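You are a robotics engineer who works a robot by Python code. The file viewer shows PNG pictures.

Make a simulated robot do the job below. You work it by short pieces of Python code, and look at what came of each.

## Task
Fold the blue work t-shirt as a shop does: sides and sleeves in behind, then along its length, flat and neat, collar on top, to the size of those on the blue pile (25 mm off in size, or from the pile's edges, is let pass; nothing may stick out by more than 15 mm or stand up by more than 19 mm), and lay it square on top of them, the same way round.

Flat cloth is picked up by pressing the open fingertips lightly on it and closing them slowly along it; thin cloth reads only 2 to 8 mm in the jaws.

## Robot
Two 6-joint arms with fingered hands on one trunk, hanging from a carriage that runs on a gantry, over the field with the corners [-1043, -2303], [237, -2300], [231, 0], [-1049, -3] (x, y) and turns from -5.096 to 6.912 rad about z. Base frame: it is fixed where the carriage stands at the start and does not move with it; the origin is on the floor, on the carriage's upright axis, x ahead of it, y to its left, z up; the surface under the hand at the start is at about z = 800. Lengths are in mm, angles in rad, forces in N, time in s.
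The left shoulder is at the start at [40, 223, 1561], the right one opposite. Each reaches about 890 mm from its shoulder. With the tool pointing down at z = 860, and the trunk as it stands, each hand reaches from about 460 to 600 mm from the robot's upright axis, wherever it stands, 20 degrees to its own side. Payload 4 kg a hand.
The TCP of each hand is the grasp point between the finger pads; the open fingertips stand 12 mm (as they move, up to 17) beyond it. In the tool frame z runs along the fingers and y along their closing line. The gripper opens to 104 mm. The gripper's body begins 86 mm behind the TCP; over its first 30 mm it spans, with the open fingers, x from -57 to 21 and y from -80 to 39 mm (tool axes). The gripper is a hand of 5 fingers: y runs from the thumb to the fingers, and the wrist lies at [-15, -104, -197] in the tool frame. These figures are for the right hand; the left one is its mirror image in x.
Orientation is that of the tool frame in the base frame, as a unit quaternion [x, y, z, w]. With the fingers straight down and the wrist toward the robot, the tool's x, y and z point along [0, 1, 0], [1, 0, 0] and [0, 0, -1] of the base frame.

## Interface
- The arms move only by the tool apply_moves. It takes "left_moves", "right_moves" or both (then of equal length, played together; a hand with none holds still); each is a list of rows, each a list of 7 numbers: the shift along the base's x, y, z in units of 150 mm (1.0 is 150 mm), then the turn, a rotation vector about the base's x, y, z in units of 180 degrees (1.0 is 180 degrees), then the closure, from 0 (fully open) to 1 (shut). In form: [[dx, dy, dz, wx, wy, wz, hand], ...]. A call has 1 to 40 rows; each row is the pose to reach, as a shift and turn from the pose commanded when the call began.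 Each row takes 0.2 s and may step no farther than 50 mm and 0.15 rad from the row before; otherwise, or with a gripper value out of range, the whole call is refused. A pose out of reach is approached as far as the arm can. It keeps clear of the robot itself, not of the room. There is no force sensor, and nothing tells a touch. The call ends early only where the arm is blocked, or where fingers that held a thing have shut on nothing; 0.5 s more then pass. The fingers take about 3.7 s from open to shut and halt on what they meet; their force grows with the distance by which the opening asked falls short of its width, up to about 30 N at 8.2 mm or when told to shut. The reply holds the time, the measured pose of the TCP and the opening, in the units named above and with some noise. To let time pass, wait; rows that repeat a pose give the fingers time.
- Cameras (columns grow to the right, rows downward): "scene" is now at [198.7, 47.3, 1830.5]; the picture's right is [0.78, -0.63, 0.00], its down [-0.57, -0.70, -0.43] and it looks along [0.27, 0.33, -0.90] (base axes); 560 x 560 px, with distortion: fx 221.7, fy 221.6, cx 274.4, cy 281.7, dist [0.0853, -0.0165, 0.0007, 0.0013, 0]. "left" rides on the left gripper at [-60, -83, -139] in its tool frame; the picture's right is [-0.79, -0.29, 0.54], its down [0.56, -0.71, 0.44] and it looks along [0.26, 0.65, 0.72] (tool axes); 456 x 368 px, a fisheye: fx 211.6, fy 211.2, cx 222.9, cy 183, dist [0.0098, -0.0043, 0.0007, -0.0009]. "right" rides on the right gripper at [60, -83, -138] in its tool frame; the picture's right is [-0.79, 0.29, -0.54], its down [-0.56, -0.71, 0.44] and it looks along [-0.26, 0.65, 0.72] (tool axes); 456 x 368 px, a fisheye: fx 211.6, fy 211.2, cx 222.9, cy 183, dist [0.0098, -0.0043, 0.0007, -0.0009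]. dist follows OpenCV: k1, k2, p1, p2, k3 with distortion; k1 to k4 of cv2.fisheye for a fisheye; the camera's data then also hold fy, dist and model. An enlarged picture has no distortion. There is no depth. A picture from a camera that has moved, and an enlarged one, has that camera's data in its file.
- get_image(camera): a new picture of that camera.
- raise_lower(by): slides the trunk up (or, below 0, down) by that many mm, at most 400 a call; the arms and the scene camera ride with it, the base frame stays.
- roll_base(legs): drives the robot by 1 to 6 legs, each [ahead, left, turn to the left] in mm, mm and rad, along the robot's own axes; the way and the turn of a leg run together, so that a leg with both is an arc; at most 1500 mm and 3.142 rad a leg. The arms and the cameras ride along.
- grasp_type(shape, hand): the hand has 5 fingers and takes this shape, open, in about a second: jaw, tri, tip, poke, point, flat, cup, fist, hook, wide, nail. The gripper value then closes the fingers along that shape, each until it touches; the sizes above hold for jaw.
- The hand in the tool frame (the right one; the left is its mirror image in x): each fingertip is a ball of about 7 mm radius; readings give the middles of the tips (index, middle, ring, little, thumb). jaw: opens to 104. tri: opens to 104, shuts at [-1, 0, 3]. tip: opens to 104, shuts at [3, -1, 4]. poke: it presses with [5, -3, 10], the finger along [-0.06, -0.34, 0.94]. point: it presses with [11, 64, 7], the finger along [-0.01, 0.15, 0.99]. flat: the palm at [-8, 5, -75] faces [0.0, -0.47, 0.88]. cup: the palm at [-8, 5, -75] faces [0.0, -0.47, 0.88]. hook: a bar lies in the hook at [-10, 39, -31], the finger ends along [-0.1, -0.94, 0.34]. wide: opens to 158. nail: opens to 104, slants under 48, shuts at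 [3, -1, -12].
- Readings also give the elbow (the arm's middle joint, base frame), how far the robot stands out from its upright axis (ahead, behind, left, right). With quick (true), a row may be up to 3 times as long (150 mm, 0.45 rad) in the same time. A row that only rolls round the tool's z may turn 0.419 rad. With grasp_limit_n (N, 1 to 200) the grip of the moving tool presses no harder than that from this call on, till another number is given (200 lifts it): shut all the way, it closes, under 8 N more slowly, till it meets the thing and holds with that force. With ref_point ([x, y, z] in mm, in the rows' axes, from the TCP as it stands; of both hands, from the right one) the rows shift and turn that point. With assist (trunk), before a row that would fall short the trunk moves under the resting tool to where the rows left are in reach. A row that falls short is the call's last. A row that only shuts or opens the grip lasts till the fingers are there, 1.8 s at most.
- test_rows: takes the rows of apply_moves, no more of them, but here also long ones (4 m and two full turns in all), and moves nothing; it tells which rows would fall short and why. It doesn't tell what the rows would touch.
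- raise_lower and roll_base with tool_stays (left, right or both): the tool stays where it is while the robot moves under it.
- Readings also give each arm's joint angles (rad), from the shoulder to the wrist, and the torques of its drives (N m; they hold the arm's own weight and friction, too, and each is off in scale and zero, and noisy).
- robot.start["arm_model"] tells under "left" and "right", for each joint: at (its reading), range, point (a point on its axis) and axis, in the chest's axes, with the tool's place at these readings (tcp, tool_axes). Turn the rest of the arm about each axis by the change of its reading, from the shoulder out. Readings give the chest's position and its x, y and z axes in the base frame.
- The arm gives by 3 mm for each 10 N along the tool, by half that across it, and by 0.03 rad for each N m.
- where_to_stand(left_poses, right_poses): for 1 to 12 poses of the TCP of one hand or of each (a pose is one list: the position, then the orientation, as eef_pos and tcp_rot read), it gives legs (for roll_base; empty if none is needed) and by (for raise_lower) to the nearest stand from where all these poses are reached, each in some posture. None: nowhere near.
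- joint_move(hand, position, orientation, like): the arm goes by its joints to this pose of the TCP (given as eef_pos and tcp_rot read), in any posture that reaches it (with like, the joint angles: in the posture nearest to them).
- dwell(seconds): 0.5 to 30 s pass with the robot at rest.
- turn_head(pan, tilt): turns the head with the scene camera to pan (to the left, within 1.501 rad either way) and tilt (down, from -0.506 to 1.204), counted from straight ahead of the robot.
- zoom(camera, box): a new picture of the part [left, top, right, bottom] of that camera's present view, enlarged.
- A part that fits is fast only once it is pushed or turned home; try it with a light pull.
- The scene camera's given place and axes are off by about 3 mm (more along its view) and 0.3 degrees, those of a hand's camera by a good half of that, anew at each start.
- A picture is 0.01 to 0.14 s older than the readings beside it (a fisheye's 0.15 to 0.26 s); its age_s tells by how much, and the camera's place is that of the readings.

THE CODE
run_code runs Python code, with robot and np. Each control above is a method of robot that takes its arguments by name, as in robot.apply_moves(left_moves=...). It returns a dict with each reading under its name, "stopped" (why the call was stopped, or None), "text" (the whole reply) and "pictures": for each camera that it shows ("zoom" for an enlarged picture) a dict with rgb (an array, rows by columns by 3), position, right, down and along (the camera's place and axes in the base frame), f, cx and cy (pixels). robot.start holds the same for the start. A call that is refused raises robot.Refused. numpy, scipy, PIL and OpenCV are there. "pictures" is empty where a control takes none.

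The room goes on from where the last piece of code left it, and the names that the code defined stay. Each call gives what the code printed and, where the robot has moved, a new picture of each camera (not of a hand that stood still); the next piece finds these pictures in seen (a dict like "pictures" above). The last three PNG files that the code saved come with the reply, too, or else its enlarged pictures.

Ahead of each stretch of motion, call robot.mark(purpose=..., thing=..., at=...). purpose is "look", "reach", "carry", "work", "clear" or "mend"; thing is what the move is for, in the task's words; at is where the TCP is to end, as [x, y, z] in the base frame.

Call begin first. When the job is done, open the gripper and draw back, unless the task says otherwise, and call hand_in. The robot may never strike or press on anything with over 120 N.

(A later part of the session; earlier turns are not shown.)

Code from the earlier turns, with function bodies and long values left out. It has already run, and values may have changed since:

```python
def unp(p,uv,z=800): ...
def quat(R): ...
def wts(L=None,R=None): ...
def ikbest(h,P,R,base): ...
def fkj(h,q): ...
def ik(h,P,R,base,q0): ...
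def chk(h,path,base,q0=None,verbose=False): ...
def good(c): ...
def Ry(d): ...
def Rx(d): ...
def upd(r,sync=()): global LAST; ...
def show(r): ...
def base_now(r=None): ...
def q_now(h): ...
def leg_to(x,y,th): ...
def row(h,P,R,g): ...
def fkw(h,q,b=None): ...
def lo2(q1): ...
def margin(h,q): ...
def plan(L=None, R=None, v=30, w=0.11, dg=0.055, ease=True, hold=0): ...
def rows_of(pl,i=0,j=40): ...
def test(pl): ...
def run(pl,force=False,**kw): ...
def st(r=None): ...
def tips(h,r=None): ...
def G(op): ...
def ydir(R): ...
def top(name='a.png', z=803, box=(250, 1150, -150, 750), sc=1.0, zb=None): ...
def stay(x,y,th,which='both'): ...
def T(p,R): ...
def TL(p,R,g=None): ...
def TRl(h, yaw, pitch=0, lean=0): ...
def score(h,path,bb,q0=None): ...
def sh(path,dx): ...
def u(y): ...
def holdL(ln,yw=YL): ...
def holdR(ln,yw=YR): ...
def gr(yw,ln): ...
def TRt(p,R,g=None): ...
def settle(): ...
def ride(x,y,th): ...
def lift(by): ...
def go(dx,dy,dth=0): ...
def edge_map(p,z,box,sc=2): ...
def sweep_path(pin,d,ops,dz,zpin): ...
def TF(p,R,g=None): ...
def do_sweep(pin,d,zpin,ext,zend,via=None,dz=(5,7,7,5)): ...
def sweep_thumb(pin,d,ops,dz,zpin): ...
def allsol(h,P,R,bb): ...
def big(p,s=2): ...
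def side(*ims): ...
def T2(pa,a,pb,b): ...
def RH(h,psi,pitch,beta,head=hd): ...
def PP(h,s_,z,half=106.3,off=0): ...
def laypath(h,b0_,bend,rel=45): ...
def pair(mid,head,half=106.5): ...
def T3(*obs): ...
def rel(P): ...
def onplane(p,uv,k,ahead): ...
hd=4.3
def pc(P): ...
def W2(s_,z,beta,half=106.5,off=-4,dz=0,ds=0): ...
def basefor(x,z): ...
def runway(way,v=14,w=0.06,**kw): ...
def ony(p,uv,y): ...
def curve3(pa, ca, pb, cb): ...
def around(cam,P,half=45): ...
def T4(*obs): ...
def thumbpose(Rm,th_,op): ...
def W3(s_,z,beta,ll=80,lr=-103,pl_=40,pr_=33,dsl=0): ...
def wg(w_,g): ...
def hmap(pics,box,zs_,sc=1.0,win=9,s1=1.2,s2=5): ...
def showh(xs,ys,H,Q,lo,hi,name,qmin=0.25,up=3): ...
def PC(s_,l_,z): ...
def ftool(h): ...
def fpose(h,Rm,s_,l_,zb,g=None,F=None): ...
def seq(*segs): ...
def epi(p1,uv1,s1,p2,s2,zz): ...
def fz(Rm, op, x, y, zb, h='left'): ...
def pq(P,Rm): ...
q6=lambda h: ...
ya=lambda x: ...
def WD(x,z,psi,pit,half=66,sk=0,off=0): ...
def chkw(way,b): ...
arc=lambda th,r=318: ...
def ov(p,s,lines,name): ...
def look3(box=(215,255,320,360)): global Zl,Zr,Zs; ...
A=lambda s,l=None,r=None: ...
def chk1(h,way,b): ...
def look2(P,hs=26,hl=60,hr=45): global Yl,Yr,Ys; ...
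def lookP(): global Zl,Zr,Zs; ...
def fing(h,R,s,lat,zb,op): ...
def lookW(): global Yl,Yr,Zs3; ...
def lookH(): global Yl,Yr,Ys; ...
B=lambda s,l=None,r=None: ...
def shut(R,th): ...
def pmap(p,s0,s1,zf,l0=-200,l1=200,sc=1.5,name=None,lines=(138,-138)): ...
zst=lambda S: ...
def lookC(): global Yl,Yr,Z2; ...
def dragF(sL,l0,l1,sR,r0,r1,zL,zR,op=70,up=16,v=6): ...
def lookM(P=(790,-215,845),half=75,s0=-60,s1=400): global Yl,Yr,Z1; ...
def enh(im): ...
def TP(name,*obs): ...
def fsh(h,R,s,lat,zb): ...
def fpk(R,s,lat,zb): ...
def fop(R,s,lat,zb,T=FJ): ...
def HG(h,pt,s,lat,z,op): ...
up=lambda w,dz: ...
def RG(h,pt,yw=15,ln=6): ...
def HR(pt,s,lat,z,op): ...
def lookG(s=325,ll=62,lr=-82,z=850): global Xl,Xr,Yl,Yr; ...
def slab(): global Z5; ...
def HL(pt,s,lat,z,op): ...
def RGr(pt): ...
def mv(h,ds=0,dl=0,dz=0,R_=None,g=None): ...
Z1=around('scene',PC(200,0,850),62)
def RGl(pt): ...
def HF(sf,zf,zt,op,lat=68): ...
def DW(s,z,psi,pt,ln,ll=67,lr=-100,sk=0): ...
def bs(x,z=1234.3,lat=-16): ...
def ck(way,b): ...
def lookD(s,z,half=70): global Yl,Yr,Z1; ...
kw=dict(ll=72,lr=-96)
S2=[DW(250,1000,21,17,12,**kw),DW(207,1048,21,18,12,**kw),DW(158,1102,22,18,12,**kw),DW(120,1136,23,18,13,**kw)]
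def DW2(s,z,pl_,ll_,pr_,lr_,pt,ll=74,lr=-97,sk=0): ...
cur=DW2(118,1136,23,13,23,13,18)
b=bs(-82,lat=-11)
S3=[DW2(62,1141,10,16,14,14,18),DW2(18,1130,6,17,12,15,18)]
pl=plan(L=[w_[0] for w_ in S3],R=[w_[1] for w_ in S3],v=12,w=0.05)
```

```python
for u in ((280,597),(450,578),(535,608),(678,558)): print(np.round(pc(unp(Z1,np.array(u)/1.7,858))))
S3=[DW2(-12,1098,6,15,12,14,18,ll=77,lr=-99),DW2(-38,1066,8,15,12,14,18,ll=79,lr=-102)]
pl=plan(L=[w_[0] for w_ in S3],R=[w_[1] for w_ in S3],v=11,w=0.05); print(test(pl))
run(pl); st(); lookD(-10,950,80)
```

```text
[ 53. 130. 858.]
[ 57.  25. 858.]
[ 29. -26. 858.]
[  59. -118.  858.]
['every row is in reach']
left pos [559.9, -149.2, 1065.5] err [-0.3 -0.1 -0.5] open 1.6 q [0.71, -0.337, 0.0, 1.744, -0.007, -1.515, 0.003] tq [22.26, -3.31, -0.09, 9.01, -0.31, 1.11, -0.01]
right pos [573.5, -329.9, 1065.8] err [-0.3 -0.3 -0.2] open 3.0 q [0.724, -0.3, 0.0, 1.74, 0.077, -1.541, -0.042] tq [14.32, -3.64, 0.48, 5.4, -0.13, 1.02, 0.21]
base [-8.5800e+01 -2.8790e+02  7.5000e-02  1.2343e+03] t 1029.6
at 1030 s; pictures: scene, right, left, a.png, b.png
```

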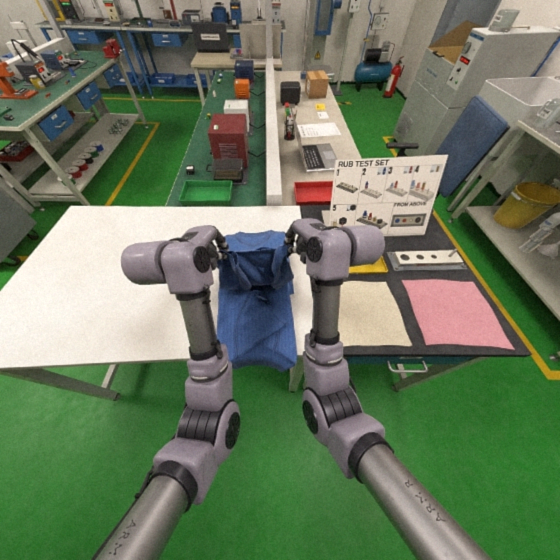

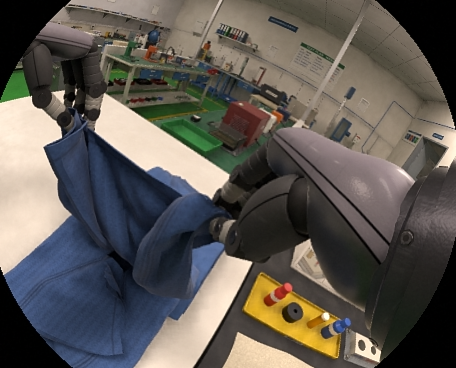

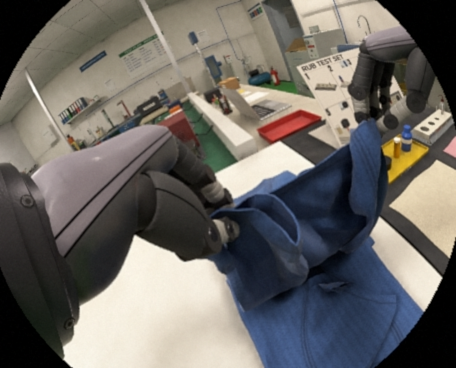

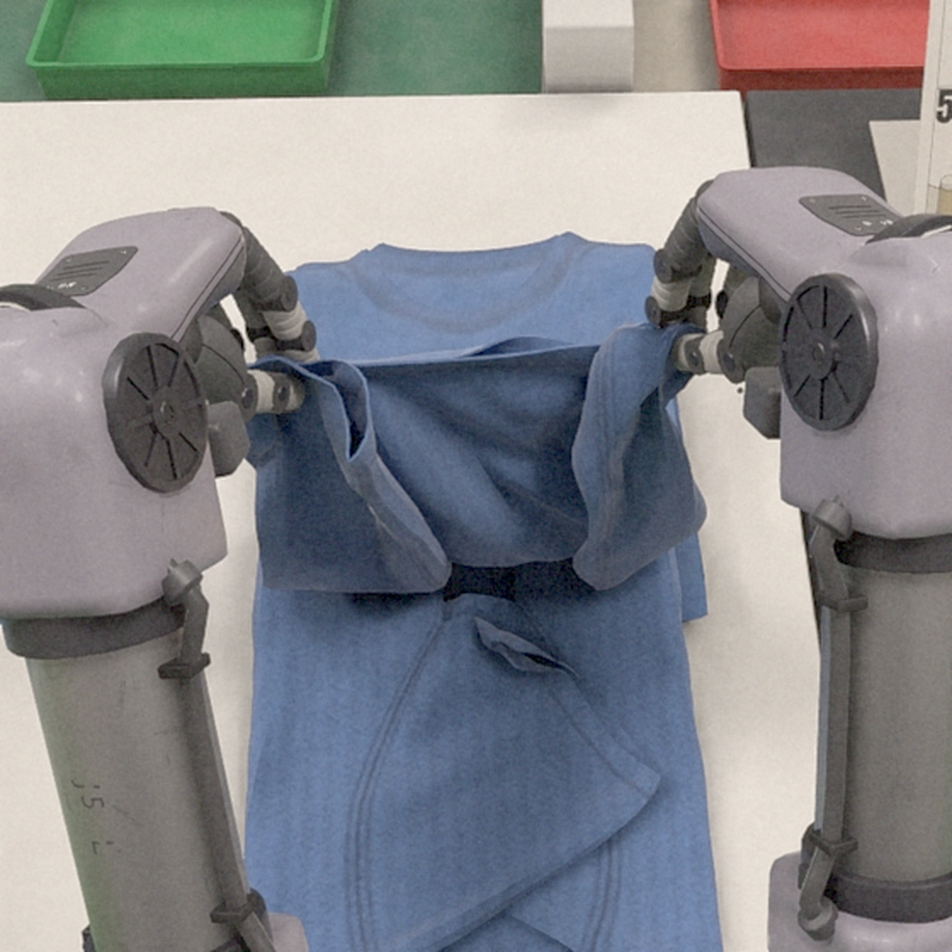

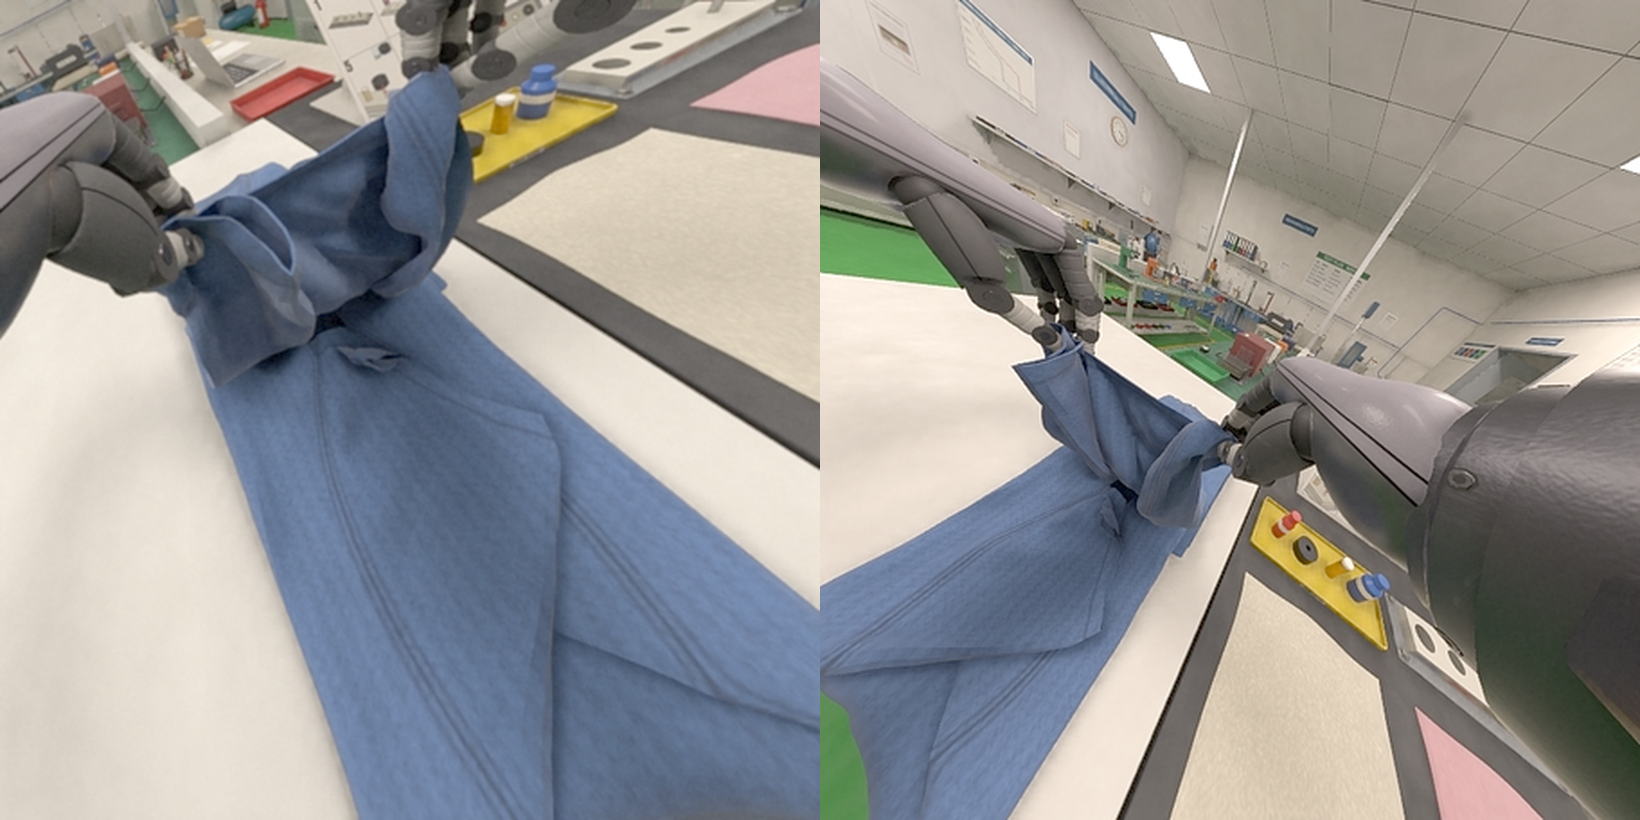

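```python
S3=[DW2(-12,1120,8,15,12,14,18,ll=83,lr=-97),DW2(5,1157,8,15,12,14,18,ll=86,lr=-94)]
pl=plan(L=[w_[0] for w_ in S3],R=[w_[1] for w_ in S3],v=12,w=0.05); print(test(pl))
run(pl); st(); lookD(30,980,80)
```

```text
['every row is in reach']
left pos [603.0, -139.7, 1156.9] err [ 0.5 -0.8 -0.1] open 1.6 q [0.986, -0.264, 0.0, 1.546, 0.058, -1.571, 0.089] tq [25.1, -2.09, 0.23, 8.85, -0.42, 1.2, 0.03]
right pos [615.6, -318.8, 1156.8] err [-0.4 -0.4 -0.2] open 3.0 q [1.002, -0.269, 0.0, 1.522, 0.103, -1.583, 0.042] tq [16.83, -3.86, -0.26, 5.65, -0.45, 1.29, 0.23]
base [-8.5700e+01 -2.8790e+02  7.5000e-02  1.2343e+03] t 1032.5
at 1033 s; pictures: scene, right, left, a.png, b.png
```

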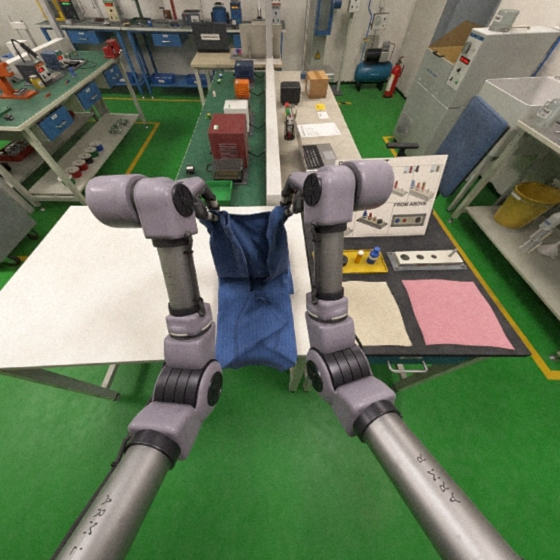

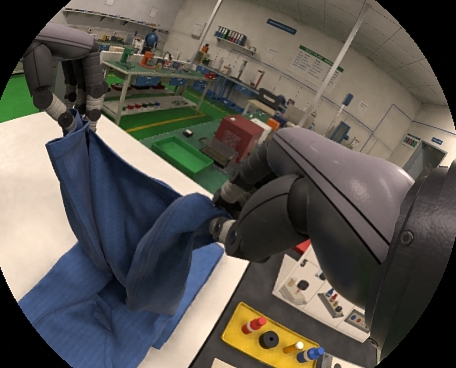

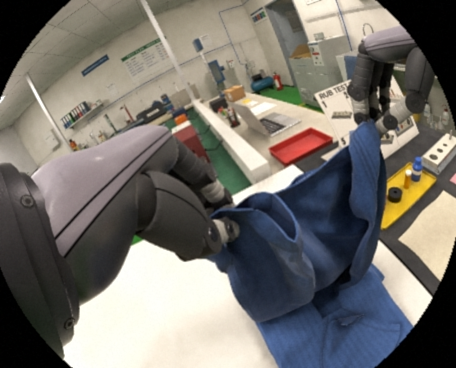

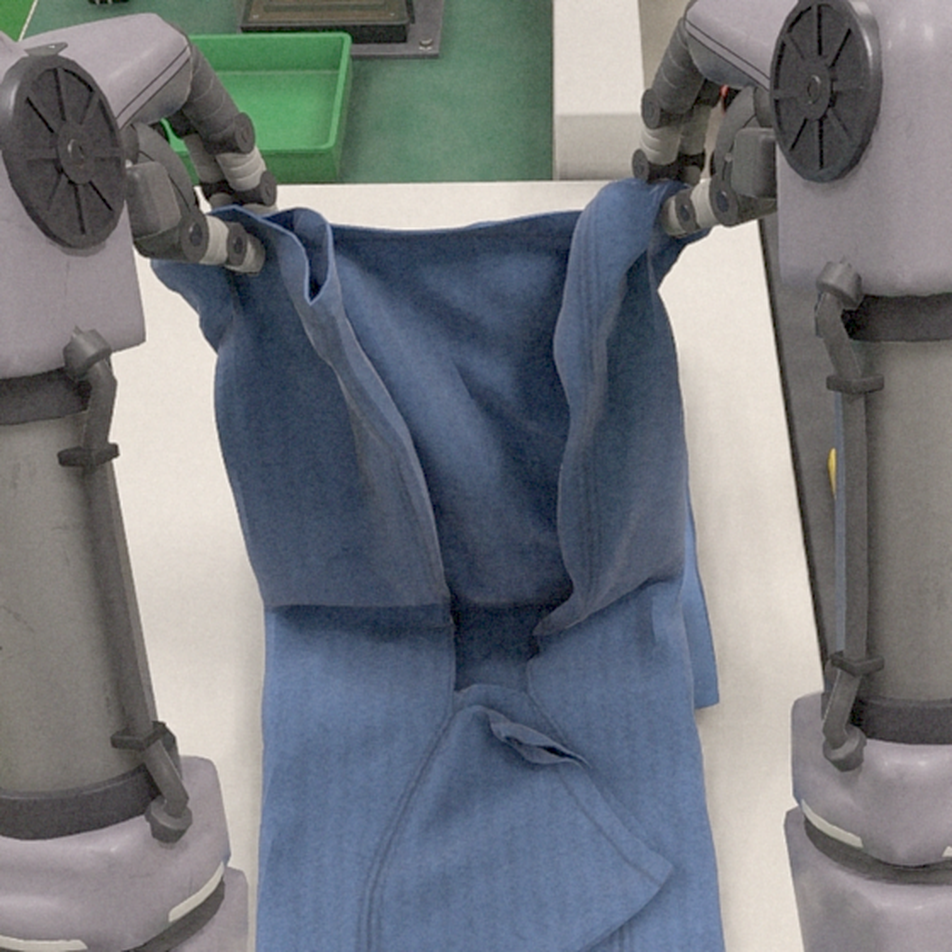

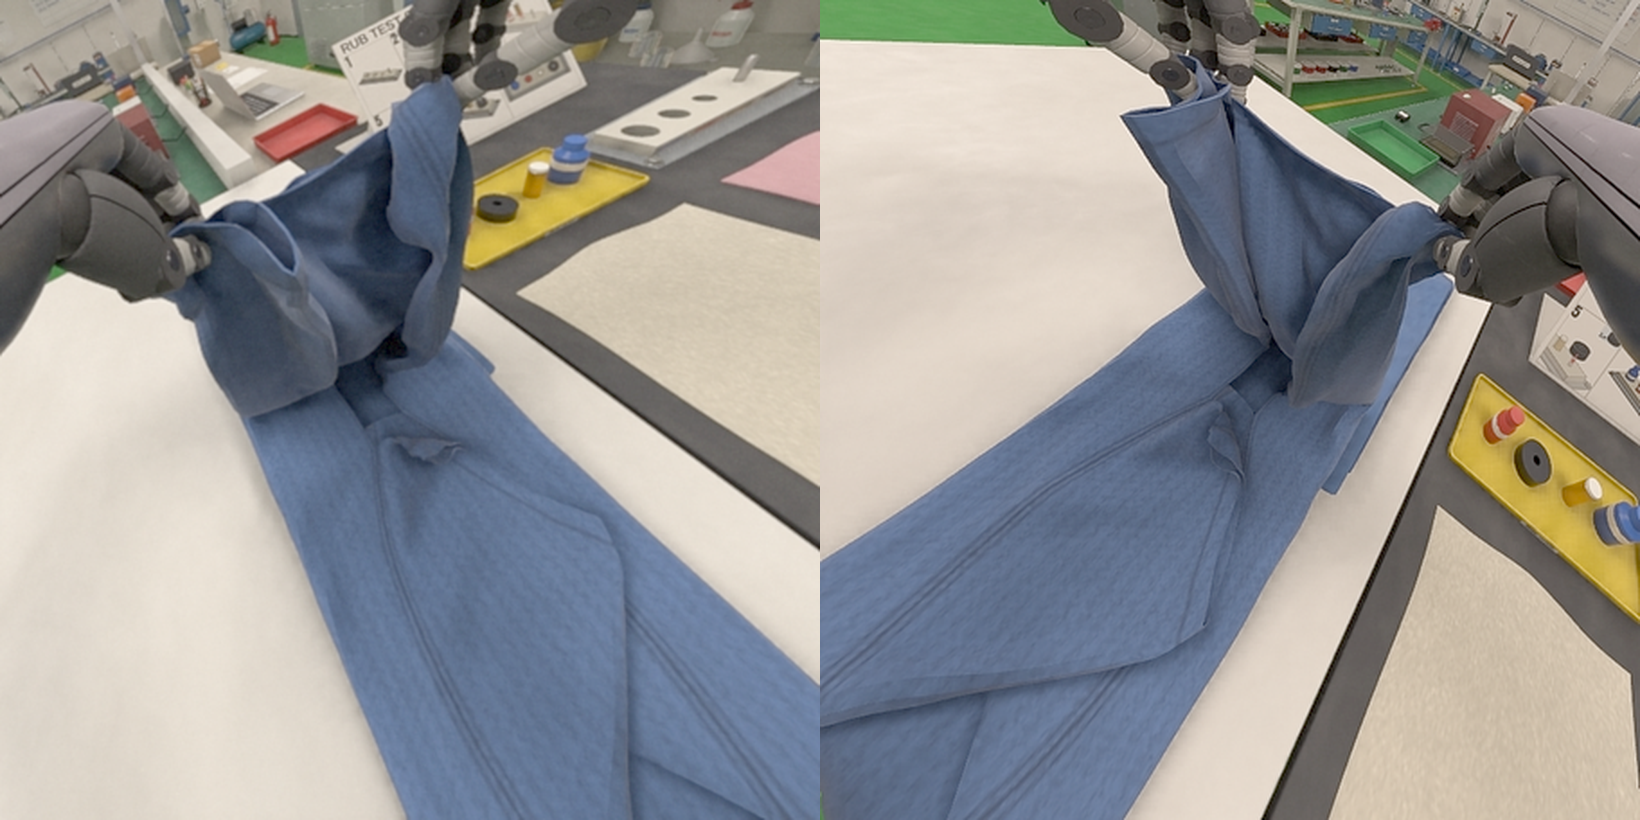

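```python
import inspect
print(st())
print(base_now())
```

```text
left pos [603.0, -139.7, 1156.9] err [ 0.5 -0.8 -0.1] open 1.6 q [0.986, -0.264, 0.0, 1.546, 0.058, -1.571, 0.089] tq [25.1, -2.09, 0.23, 8.85, -0.42, 1.2, 0.03]
right pos [615.6, -318.8, 1156.8] err [-0.4 -0.4 -0.2] open 3.0 q [1.002, -0.269, 0.0, 1.522, 0.103, -1.583, 0.042] tq [16.83, -3.86, -0.26, 5.65, -0.45, 1.29, 0.23]
base [-8.5700e+01 -2.8790e+02  7.5000e-02  1.2343e+03] t 1032.5
None
(-85.7, -287.9, 0.07506925612891596, 1234.3)
at 1033 s; pictures: none, as the robot has not moved
```

```python
import dis
from PIL import Image
ps=robot.get_image(camera='scene')['pictures']['scene']
pl_=robot.get_image(camera='left')['pictures']['left']
pr_=robot.get_image(camera='right')['pictures']['right']
Image.fromarray(ps['rgb']).resize((1120,1120),Image.LANCZOS).save('a_scene.png')
Image.fromarray(np.hstack([pl_['rgb'],pr_['rgb']])).resize((1824,736),Image.LANCZOS).save('a_hands.png')
print(DW2(5,1157,8,15,12,14,18,ll=86,lr=-94))
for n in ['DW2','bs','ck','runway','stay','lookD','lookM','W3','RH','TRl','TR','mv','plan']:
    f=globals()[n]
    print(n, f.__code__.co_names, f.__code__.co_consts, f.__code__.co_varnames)
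```

```text
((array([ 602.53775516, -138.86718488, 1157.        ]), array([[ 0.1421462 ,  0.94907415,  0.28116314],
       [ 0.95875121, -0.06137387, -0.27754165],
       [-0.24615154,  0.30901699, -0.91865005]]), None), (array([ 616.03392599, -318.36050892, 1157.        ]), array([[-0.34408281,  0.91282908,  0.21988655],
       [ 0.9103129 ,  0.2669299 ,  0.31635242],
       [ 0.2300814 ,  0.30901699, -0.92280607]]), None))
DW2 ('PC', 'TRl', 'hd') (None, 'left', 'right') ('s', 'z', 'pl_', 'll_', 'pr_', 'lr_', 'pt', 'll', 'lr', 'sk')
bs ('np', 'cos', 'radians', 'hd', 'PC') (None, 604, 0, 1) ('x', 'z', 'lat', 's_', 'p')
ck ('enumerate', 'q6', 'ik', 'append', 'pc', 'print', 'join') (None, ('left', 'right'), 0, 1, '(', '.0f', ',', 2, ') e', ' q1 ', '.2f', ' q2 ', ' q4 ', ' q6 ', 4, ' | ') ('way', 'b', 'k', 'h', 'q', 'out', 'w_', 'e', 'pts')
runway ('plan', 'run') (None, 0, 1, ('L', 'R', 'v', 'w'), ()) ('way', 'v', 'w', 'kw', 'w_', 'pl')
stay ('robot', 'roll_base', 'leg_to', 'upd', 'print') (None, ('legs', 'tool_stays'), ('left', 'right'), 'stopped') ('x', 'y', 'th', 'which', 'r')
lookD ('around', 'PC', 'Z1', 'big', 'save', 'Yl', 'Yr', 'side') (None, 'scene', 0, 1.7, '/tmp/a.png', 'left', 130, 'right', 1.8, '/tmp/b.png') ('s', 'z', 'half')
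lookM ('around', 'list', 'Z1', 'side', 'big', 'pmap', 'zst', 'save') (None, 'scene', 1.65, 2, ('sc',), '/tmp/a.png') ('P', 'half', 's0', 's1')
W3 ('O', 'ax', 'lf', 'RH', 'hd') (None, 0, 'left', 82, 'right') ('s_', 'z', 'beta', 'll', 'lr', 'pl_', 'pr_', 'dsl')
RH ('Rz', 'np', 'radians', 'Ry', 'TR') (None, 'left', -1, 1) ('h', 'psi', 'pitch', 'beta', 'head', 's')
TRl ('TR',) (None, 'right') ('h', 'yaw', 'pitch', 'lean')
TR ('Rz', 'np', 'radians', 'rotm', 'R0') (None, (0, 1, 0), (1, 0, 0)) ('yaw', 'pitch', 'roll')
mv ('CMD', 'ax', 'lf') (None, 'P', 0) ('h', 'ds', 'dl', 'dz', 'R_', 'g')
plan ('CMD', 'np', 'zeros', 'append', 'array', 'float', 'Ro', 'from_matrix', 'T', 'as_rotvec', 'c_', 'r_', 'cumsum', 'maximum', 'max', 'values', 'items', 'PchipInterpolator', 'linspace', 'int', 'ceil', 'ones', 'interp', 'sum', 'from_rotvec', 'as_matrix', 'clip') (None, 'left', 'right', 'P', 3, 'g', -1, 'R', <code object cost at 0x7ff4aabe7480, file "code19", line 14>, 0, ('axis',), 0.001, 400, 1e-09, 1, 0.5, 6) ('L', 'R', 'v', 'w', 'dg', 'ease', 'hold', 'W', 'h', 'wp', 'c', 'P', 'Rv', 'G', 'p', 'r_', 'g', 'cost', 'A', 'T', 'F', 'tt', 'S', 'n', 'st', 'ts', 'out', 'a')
at 1033 s; pictures: a_scene.png, a_hands.png
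```

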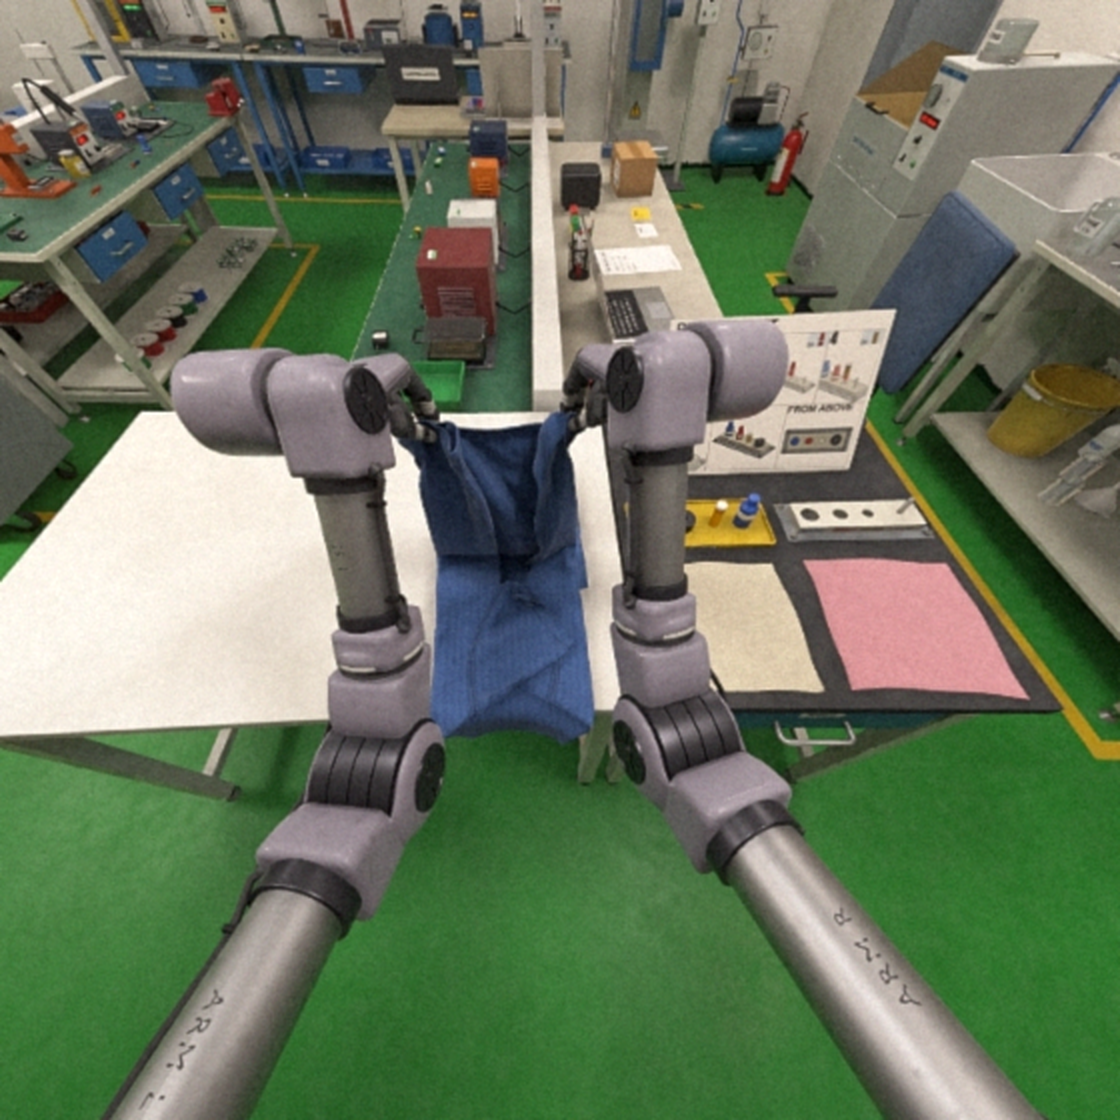

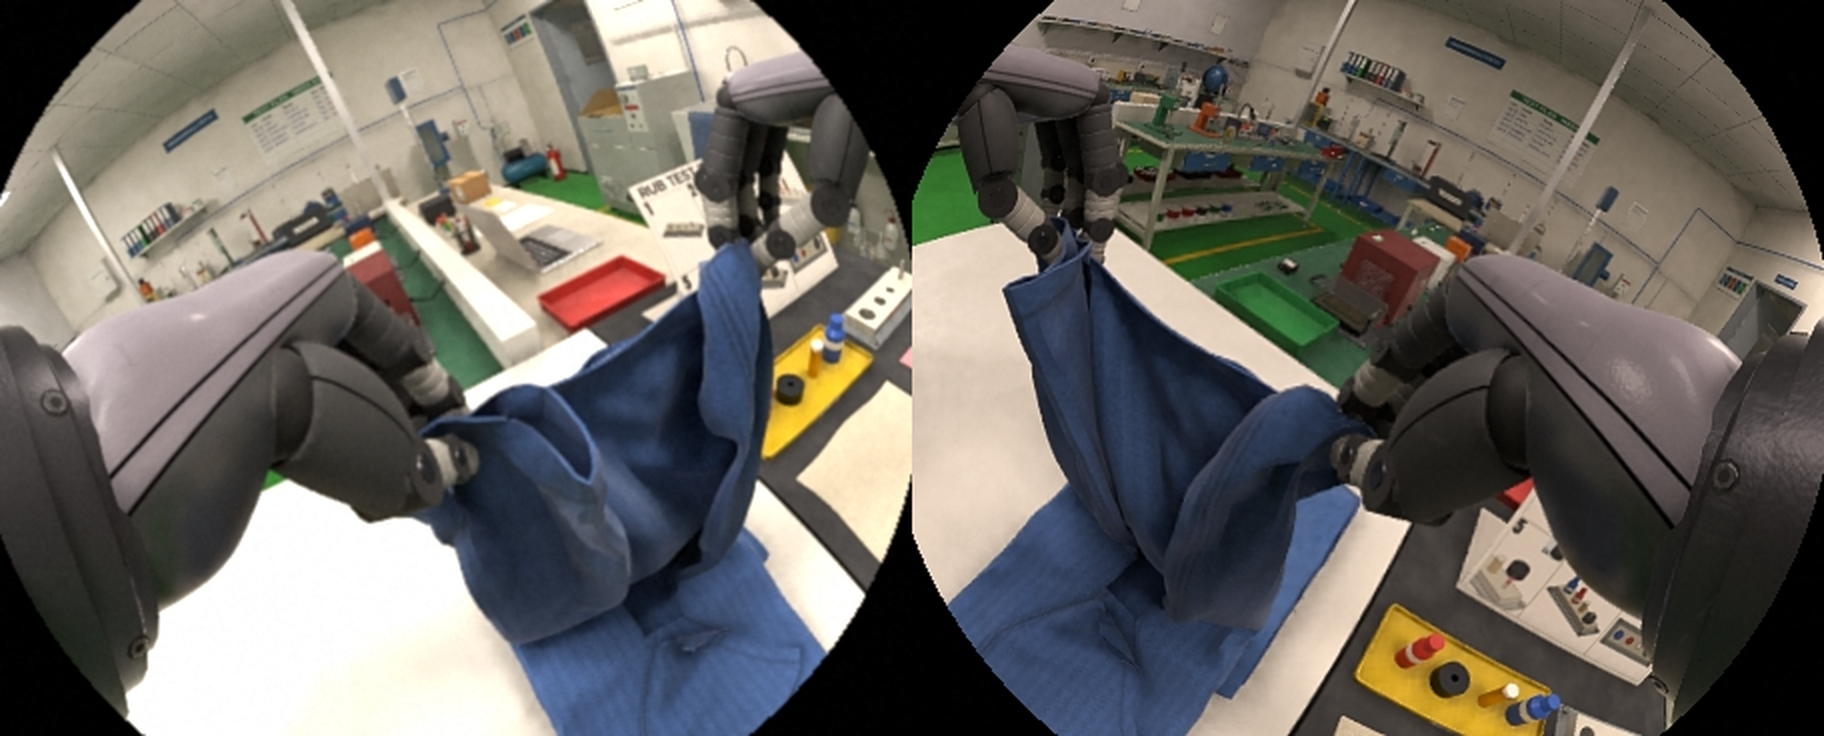

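```python
lookD(40,980,75)
way=[DW2(s,z,pl_,ll_,pr_,lr_,pt,ll=86,lr=-94) for s,z,pl_,ll_,pr_,lr_,pt in [
 (5,1157,8,15,12,14,18),(-20,1140,8,15,12,14,18),(-45,1105,8,15,12,14,18),(-72,1066,10,15,12,14,18),(-115,1018,10,15,12,14,20),(-138,965,12,14,14,14,22),(-172,918,14,12,16,12,28),(-203,880,16,10,18,10,38),(-230,845,18,8,20,8,50),(-242,828,20,8,20,8,60)]]
for x in (-85.7,-150,-190,-230,-250):
    b=bs(x,lat=-4); print(x,b); ck(way,b)
```

```text
-85.7 (np.float64(-85.40008509269474), np.float64(-280.8475440336171), np.float64(0.07504915783575616), 1234.3)
left (5,1157) e0 q1 0.99 q2 -0.28 q4 1.54 q6 -1.57 | (-20,1140) e0 q1 0.90 q2 -0.31 q4 1.66 q6 -1.61 | (-45,1105) e0 q1 0.78 q2 -0.35 q4 1.78 q6 -1.61 | (-72,1066) e0 q1 0.65 q2 -0.37 q4 1.88 q6 -1.60 | (-115,1018) e5 q1 0.45 q2 -0.40 q4 2.04 q6 -1.54 | (-138,965) e6 q1 0.27 q2 -0.40 q4 2.09 q6 -1.41 | (-172,918) e7 q1 0.05 q2 -0.40 q4 2.16 q6 -1.21 | (-203,880) e1 q1 -0.18 q2 -0.40 q4 2.20 q6 -0.92 | (-230,845) e0 q1 -0.35 q2 -0.26 q4 2.14 q6 -0.62 | (-242,828) e0 q1 -0.37 q2 -0.04 q4 2.02 q6 -0.48
right (5,1157) e0 q1 1.00 q2 -0.26 q4 1.53 q6 -1.59 | (-20,1140) e0 q1 0.91 q2 -0.28 q4 1.65 q6 -1.63 | (-45,1105) e0 q1 0.79 q2 -0.32 q4 1.77 q6 -1.63 | (-72,1066) e0 q1 0.66 q2 -0.36 q4 1.88 q6 -1.61 | (-115,1018) e3 q1 0.45 q2 -0.40 q4 2.04 q6 -1.55 | (-138,965) e2 q1 0.28 q2 -0.40 q4 2.09 q6 -1.43 | (-172,918) e3 q1 0.05 q2 -0.40 q4 2.16 q6 -1.23 | (-203,880) e0 q1 -0.17 q2 -0.37 q4 2.19 q6 -0.94 | (-230,845) e0 q1 -0.34 q2 -0.22 q4 2.14 q6 -0.64 | (-242,828) e0 q1 -0.37 q2 -0.04 q4 2.02 q6 -0.48
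-150 (np.float64(-149.70008509269468), np.float64(-285.68228531971096), np.float64(0.07504915783575616), 1234.3)
left (5,1157) e0 q1 1.13 q2 -0.22 q4 1.20 q6 -1.37 | (-20,1140) e0 q1 1.04 q2 -0.24 q4 1.36 q6 -1.43 | (-45,1105) e0 q1 0.91 q2 -0.27 q4 1.49 q6 -1.45 | (-72,1066) e0 q1 0.78 q2 -0.28 q4 1.62 q6 -1.46 | (-115,1018) e0 q1 0.57 q2 -0.33 q4 1.80 q6 -1.42 | (-138,965) e0 q1 0.42 q2 -0.34 q4 1.86 q6 -1.31 | (-172,918) e0 q1 0.21 q2 -0.35 q4 1.95 q6 -1.13 | (-203,880) e0 q1 0.00 q2 -0.33 q4 2.00 q6 -0.87 | (-230,845) e0 q1 -0.16 q2 -0.23 q4 1.98 q6 -0.59 | (-242,828) e0 q1 -0.19 q2 -0.05 q4 1.87 q6 -0.47
right (5,1157) e0 q1 1.15 q2 -0.20 q4 1.18 q6 -1.38 | (-20,1140) e0 q1 1.05 q2 -0.22 q4 1.34 q6 -1.45 | (-45,1105) e0 q1 0.92 q2 -0.25 q4 1.48 q6 -1.47 | (-72,1066) e0 q1 0.79 q2 -0.27 q4 1.61 q6 -1.47 | (-115,1018) e0 q1 0.58 q2 -0.32 q4 1.80 q6 -1.43 | (-138,965) e0 q1 0.42 q2 -0.31 q4 1.86 q6 -1.32 | (-172,918) e0 q1 0.22 q2 -0.33 q4 1.95 q6 -1.15 | (-203,880) e0 q1 0.01 q2 -0.30 q4 2.00 q6 -0.89 | (-230,845) e0 q1 -0.15 q2 -0.20 q4 1.97 q6 -0.61 | (-242,828) e0 q1 -0.19 q2 -0.05 q4 1.88 q6 -0.47
-190 (np.float64(-189.70008509269468), np.float64(-288.6899004277009), np.float64(0.07504915783575616), 1234.3)
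left (5,1157) e0 q1 1.26 q2 -0.19 q4 0.92 q6 -1.21 | (-20,1140) e0 q1 1.14 q2 -0.21 q4 1.12 q6 -1.30 | (-45,1105) e0 q1 1.01 q2 -0.23 q4 1.28 q6 -1.33 | (-72,1066) e0 q1 0.87 q2 -0.24 q4 1.42 q6 -1.35 | (-115,1018) e0 q1 0.66 q2 -0.28 q4 1.63 q6 -1.33 | (-138,965) e0 q1 0.51 q2 -0.29 q4 1.70 q6 -1.23 | (-172,918) e0 q1 0.31 q2 -0.30 q4 1.80 q6 -1.07 | (-203,880) e0 q1 0.11 q2 -0.29 q4 1.87 q6 -0.82 | (-230,845) e0 q1 -0.04 q2 -0.20 q4 1.86 q6 -0.56 | (-242,828) e0 q1 -0.07 q2 -0.05 q4 1.77 q6 -0.47
right (5,1157) e0 q1 1.28 q2 -0.17 q4 0.89 q6 -1.22 | (-20,1140) e0 q1 1.16 q2 -0.19 q4 1.10 q6 -1.31 | (-45,1105) e0 q1 1.02 q2 -0.21 q4 1.27 q6 -1.35 | (-72,1066) e0 q1 0.88 q2 -0.23 q4 1.42 q6 -1.36 | (-115,1018) e0 q1 0.67 q2 -0.27 q4 1.63 q6 -1.34 | (-138,965) e0 q1 0.52 q2 -0.27 q4 1.69 q6 -1.25 | (-172,918) e0 q1 0.32 q2 -0.28 q4 1.80 q6 -1.09 | (-203,880) e0 q1 0.12 q2 -0.26 q4 1.87 q6 -0.85 | (-230,845) e0 q1 -0.03 q2 -0.18 q4 1.86 q6 -0.59 | (-242,828) e0 q1 -0.07 q2 -0.05 q4 1.77 q6 -0.47
-230 (np.float64(-229.70008509269468), np.float64(-291.6975155356908), np.float64(0.07504915783575616), 1234.3)
left (5,1157) e0 q1 1.55 q2 -0.16 q4 0.31 q6 -0.90 | (-20,1140) e0 q1 1.29 q2 -0.18 q4 0.79 q6 -1.12 | (-45,1105) e0 q1 1.13 q2 -0.20 q4 1.02 q6 -1.19 | (-72,1066) e0 q1 0.98 q2 -0.21 q4 1.20 q6 -1.23 | (-115,1018) e0 q1 0.76 q2 -0.24 q4 1.44 q6 -1.24 | (-138,965) e0 q1 0.62 q2 -0.25 q4 1.52 q6 -1.15 | (-172,918) e0 q1 0.42 q2 -0.26 q4 1.64 q6 -1.01 | (-203,880) e0 q1 0.23 q2 -0.25 q4 1.73 q6 -0.78 | (-230,845) e0 q1 0.08 q2 -0.18 q4 1.73 q6 -0.53 | (-242,828) e0 q1 0.04 q2 -0.04 q4 1.64 q6 -0.46
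right (5,1157) e3 q1 1.58 q2 -0.15 q4 0.25 q6 -0.88 | (-20,1140) e0 q1 1.32 q2 -0.17 q4 0.75 q6 -1.12 | (-45,1105) e0 q1 1.15 q2 -0.18 q4 1.00 q6 -1.20 | (-72,1066) e0 q1 0.99 q2 -0.20 q4 1.19 q6 -1.24 | (-115,1018) e0 q1 0.77 q2 -0.23 q4 1.44 q6 -1.25 | (-138,965) e0 q1 0.62 q2 -0.23 q4 1.51 q6 -1.17 | (-172,918) e0 q1 0.43 q2 -0.24 q4 1.64 q6 -1.03 | (-203,880) e0 q1 0.23 q2 -0.23 q4 1.73 q6 -0.80 | (-230,845) e0 q1 0.09 q2 -0.15 q4 1.73 q6 -0.56 | (-242,828) e0 q1 0.04 q2 -0.04 q4 1.64 q6 -0.46
-250 (np.float64(-249.70008509269468), np.float64(-293.2013230896858), np.float64(0.07504915783575616), 1234.3)
left (5,1157) e15 q1 1.57 q2 -0.16 q4 0.25 q6 -0.81 | (-20,1140) e0 q1 1.43 q2 -0.17 q4 0.51 q6 -0.97 | (-45,1105) e0 q1 1.21 q2 -0.19 q4 0.86 q6 -1.10 | (-72,1066) e0 q1 1.05 q2 -0.19 q4 1.06 q6 -1.16 | (-115,1018) e0 q1 0.82 q2 -0.22 q4 1.34 q6 -1.18 | (-138,965) e0 q1 0.67 q2 -0.23 q4 1.42 q6 -1.11 | (-172,918) e0 q1 0.47 q2 -0.24 q4 1.56 q6 -0.97 | (-203,880) e0 q1 0.28 q2 -0.23 q4 1.65 q6 -0.75 | (-230,845) e0 q1 0.13 q2 -0.17 q4 1.66 q6 -0.52 | (-242,828) e0 q1 0.10 q2 -0.03 q4 1.57 q6 -0.46
right (5,1157) e18 q1 1.57 q2 -0.15 q4 0.25 q6 -0.82 | (-20,1140) e0 q1 1.49 q2 -0.15 q4 0.40 q6 -0.95 | (-45,1105) e0 q1 1.23 q2 -0.17 q4 0.82 q6 -1.11 | (-72,1066) e0 q1 1.06 q2 -0.19 q4 1.05 q6 -1.17 | (-115,1018) e0 q1 0.83 q2 -0.22 q4 1.33 q6 -1.19 | (-138,965) e0 q1 0.68 q2 -0.21 q4 1.42 q6 -1.12 | (-172,918) e0 q1 0.48 q2 -0.22 q4 1.55 q6 -0.99 | (-203,880) e0 q1 0.29 q2 -0.21 q4 1.65 q6 -0.77 | (-230,845) e0 q1 0.14 q2 -0.14 q4 1.66 q6 -0.54 | (-242,828) e0 q1 0.10 q2 -0.03 q4 1.57 q6 -0.46
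at 1033 s; pictures: a.png, b.png
```

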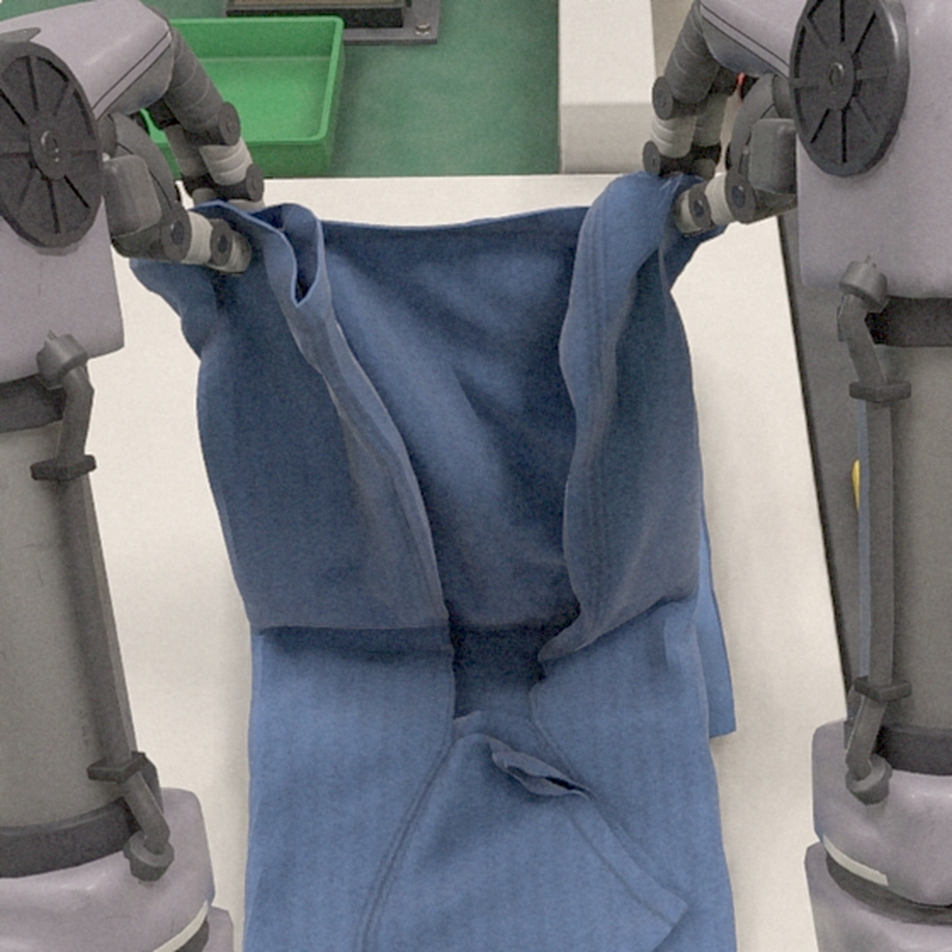

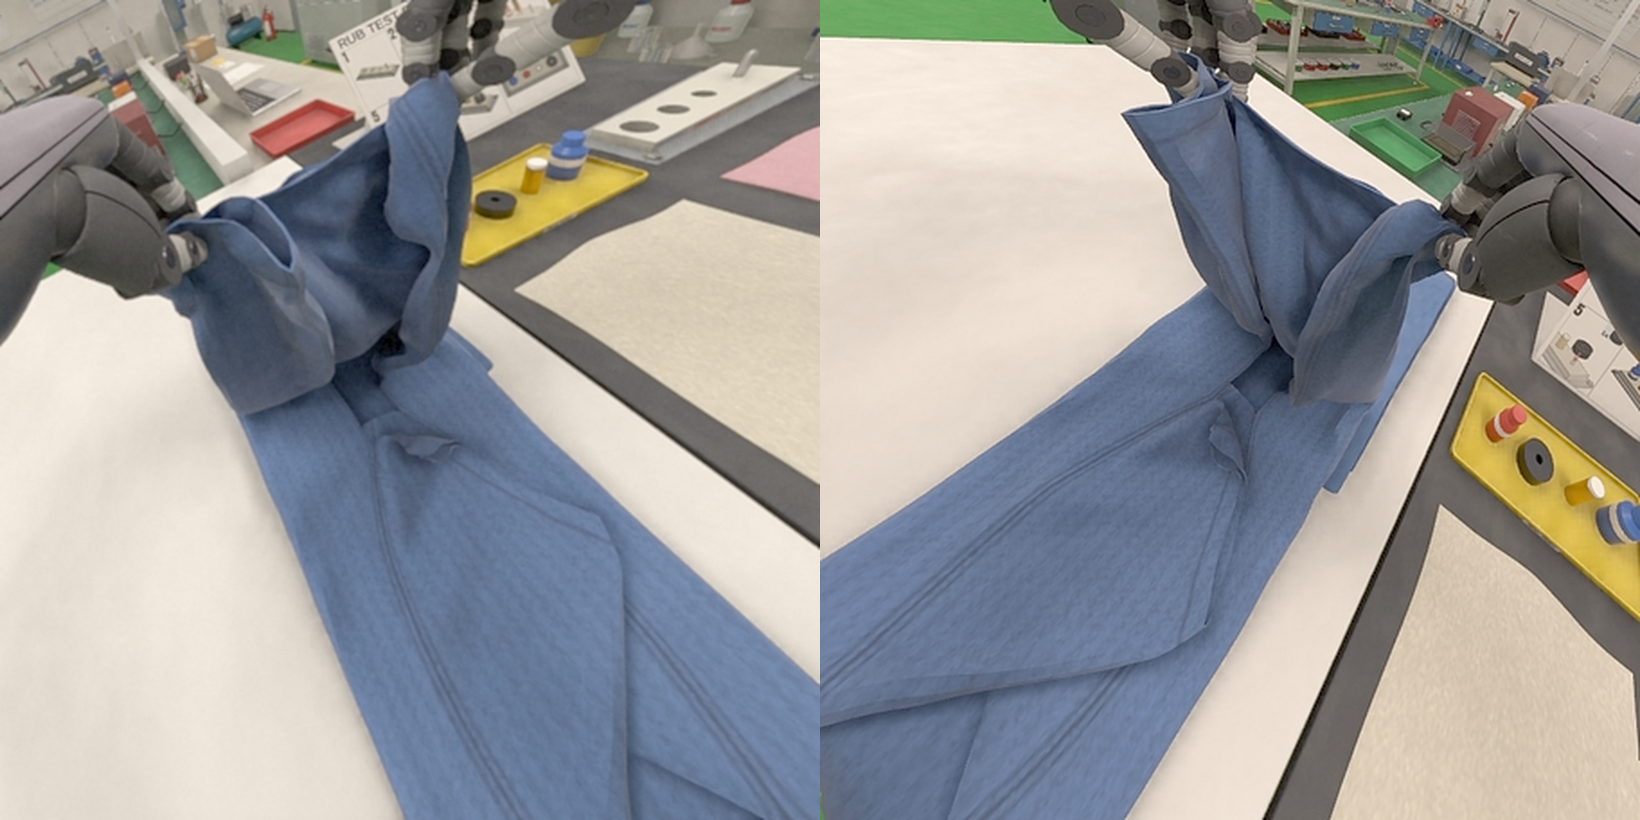

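```python
robot.mark(purpose='work',thing='blue work t-shirt',at=list(PC(-242,-4,828)))
way=[DW2(s,z,pl_,ll_,pr_,lr_,pt,ll=86,lr=-94) for s,z,pl_,ll_,pr_,lr_,pt in [
 (-20,1143,8,15,12,14,18),(-45,1115,8,15,12,14,18)]]
runway(way,v=14,w=0.06)
b=bs(-240,lat=-4); stay(b[0],b[1],b[2])
st()
lookD(20,960,75)
```

```text
left pos [550.2, -140.6, 1114.6] err [0. 0. 0.] open 1.6 q [1.182, -0.19, 0.0, 0.942, 0.154, -1.166, 0.059] tq [28.06, -1.83, 0.05, 11.89, -0.8, 1.07, 0.01]
right pos [564.1, -320.4, 1115.0] err [0. 0. 0.] open 3.0 q [1.203, -0.176, 0.0, 0.916, 0.211, -1.173, -0.01] tq [18.75, -1.84, 0.14, 6.27, -0.75, 1.27, 0.21]
base [-2.4150e+02 -2.9220e+02  7.7000e-02  1.2343e+03] t 1038.3
at 1039 s; pictures: scene, right, left, a.png, b.png
```

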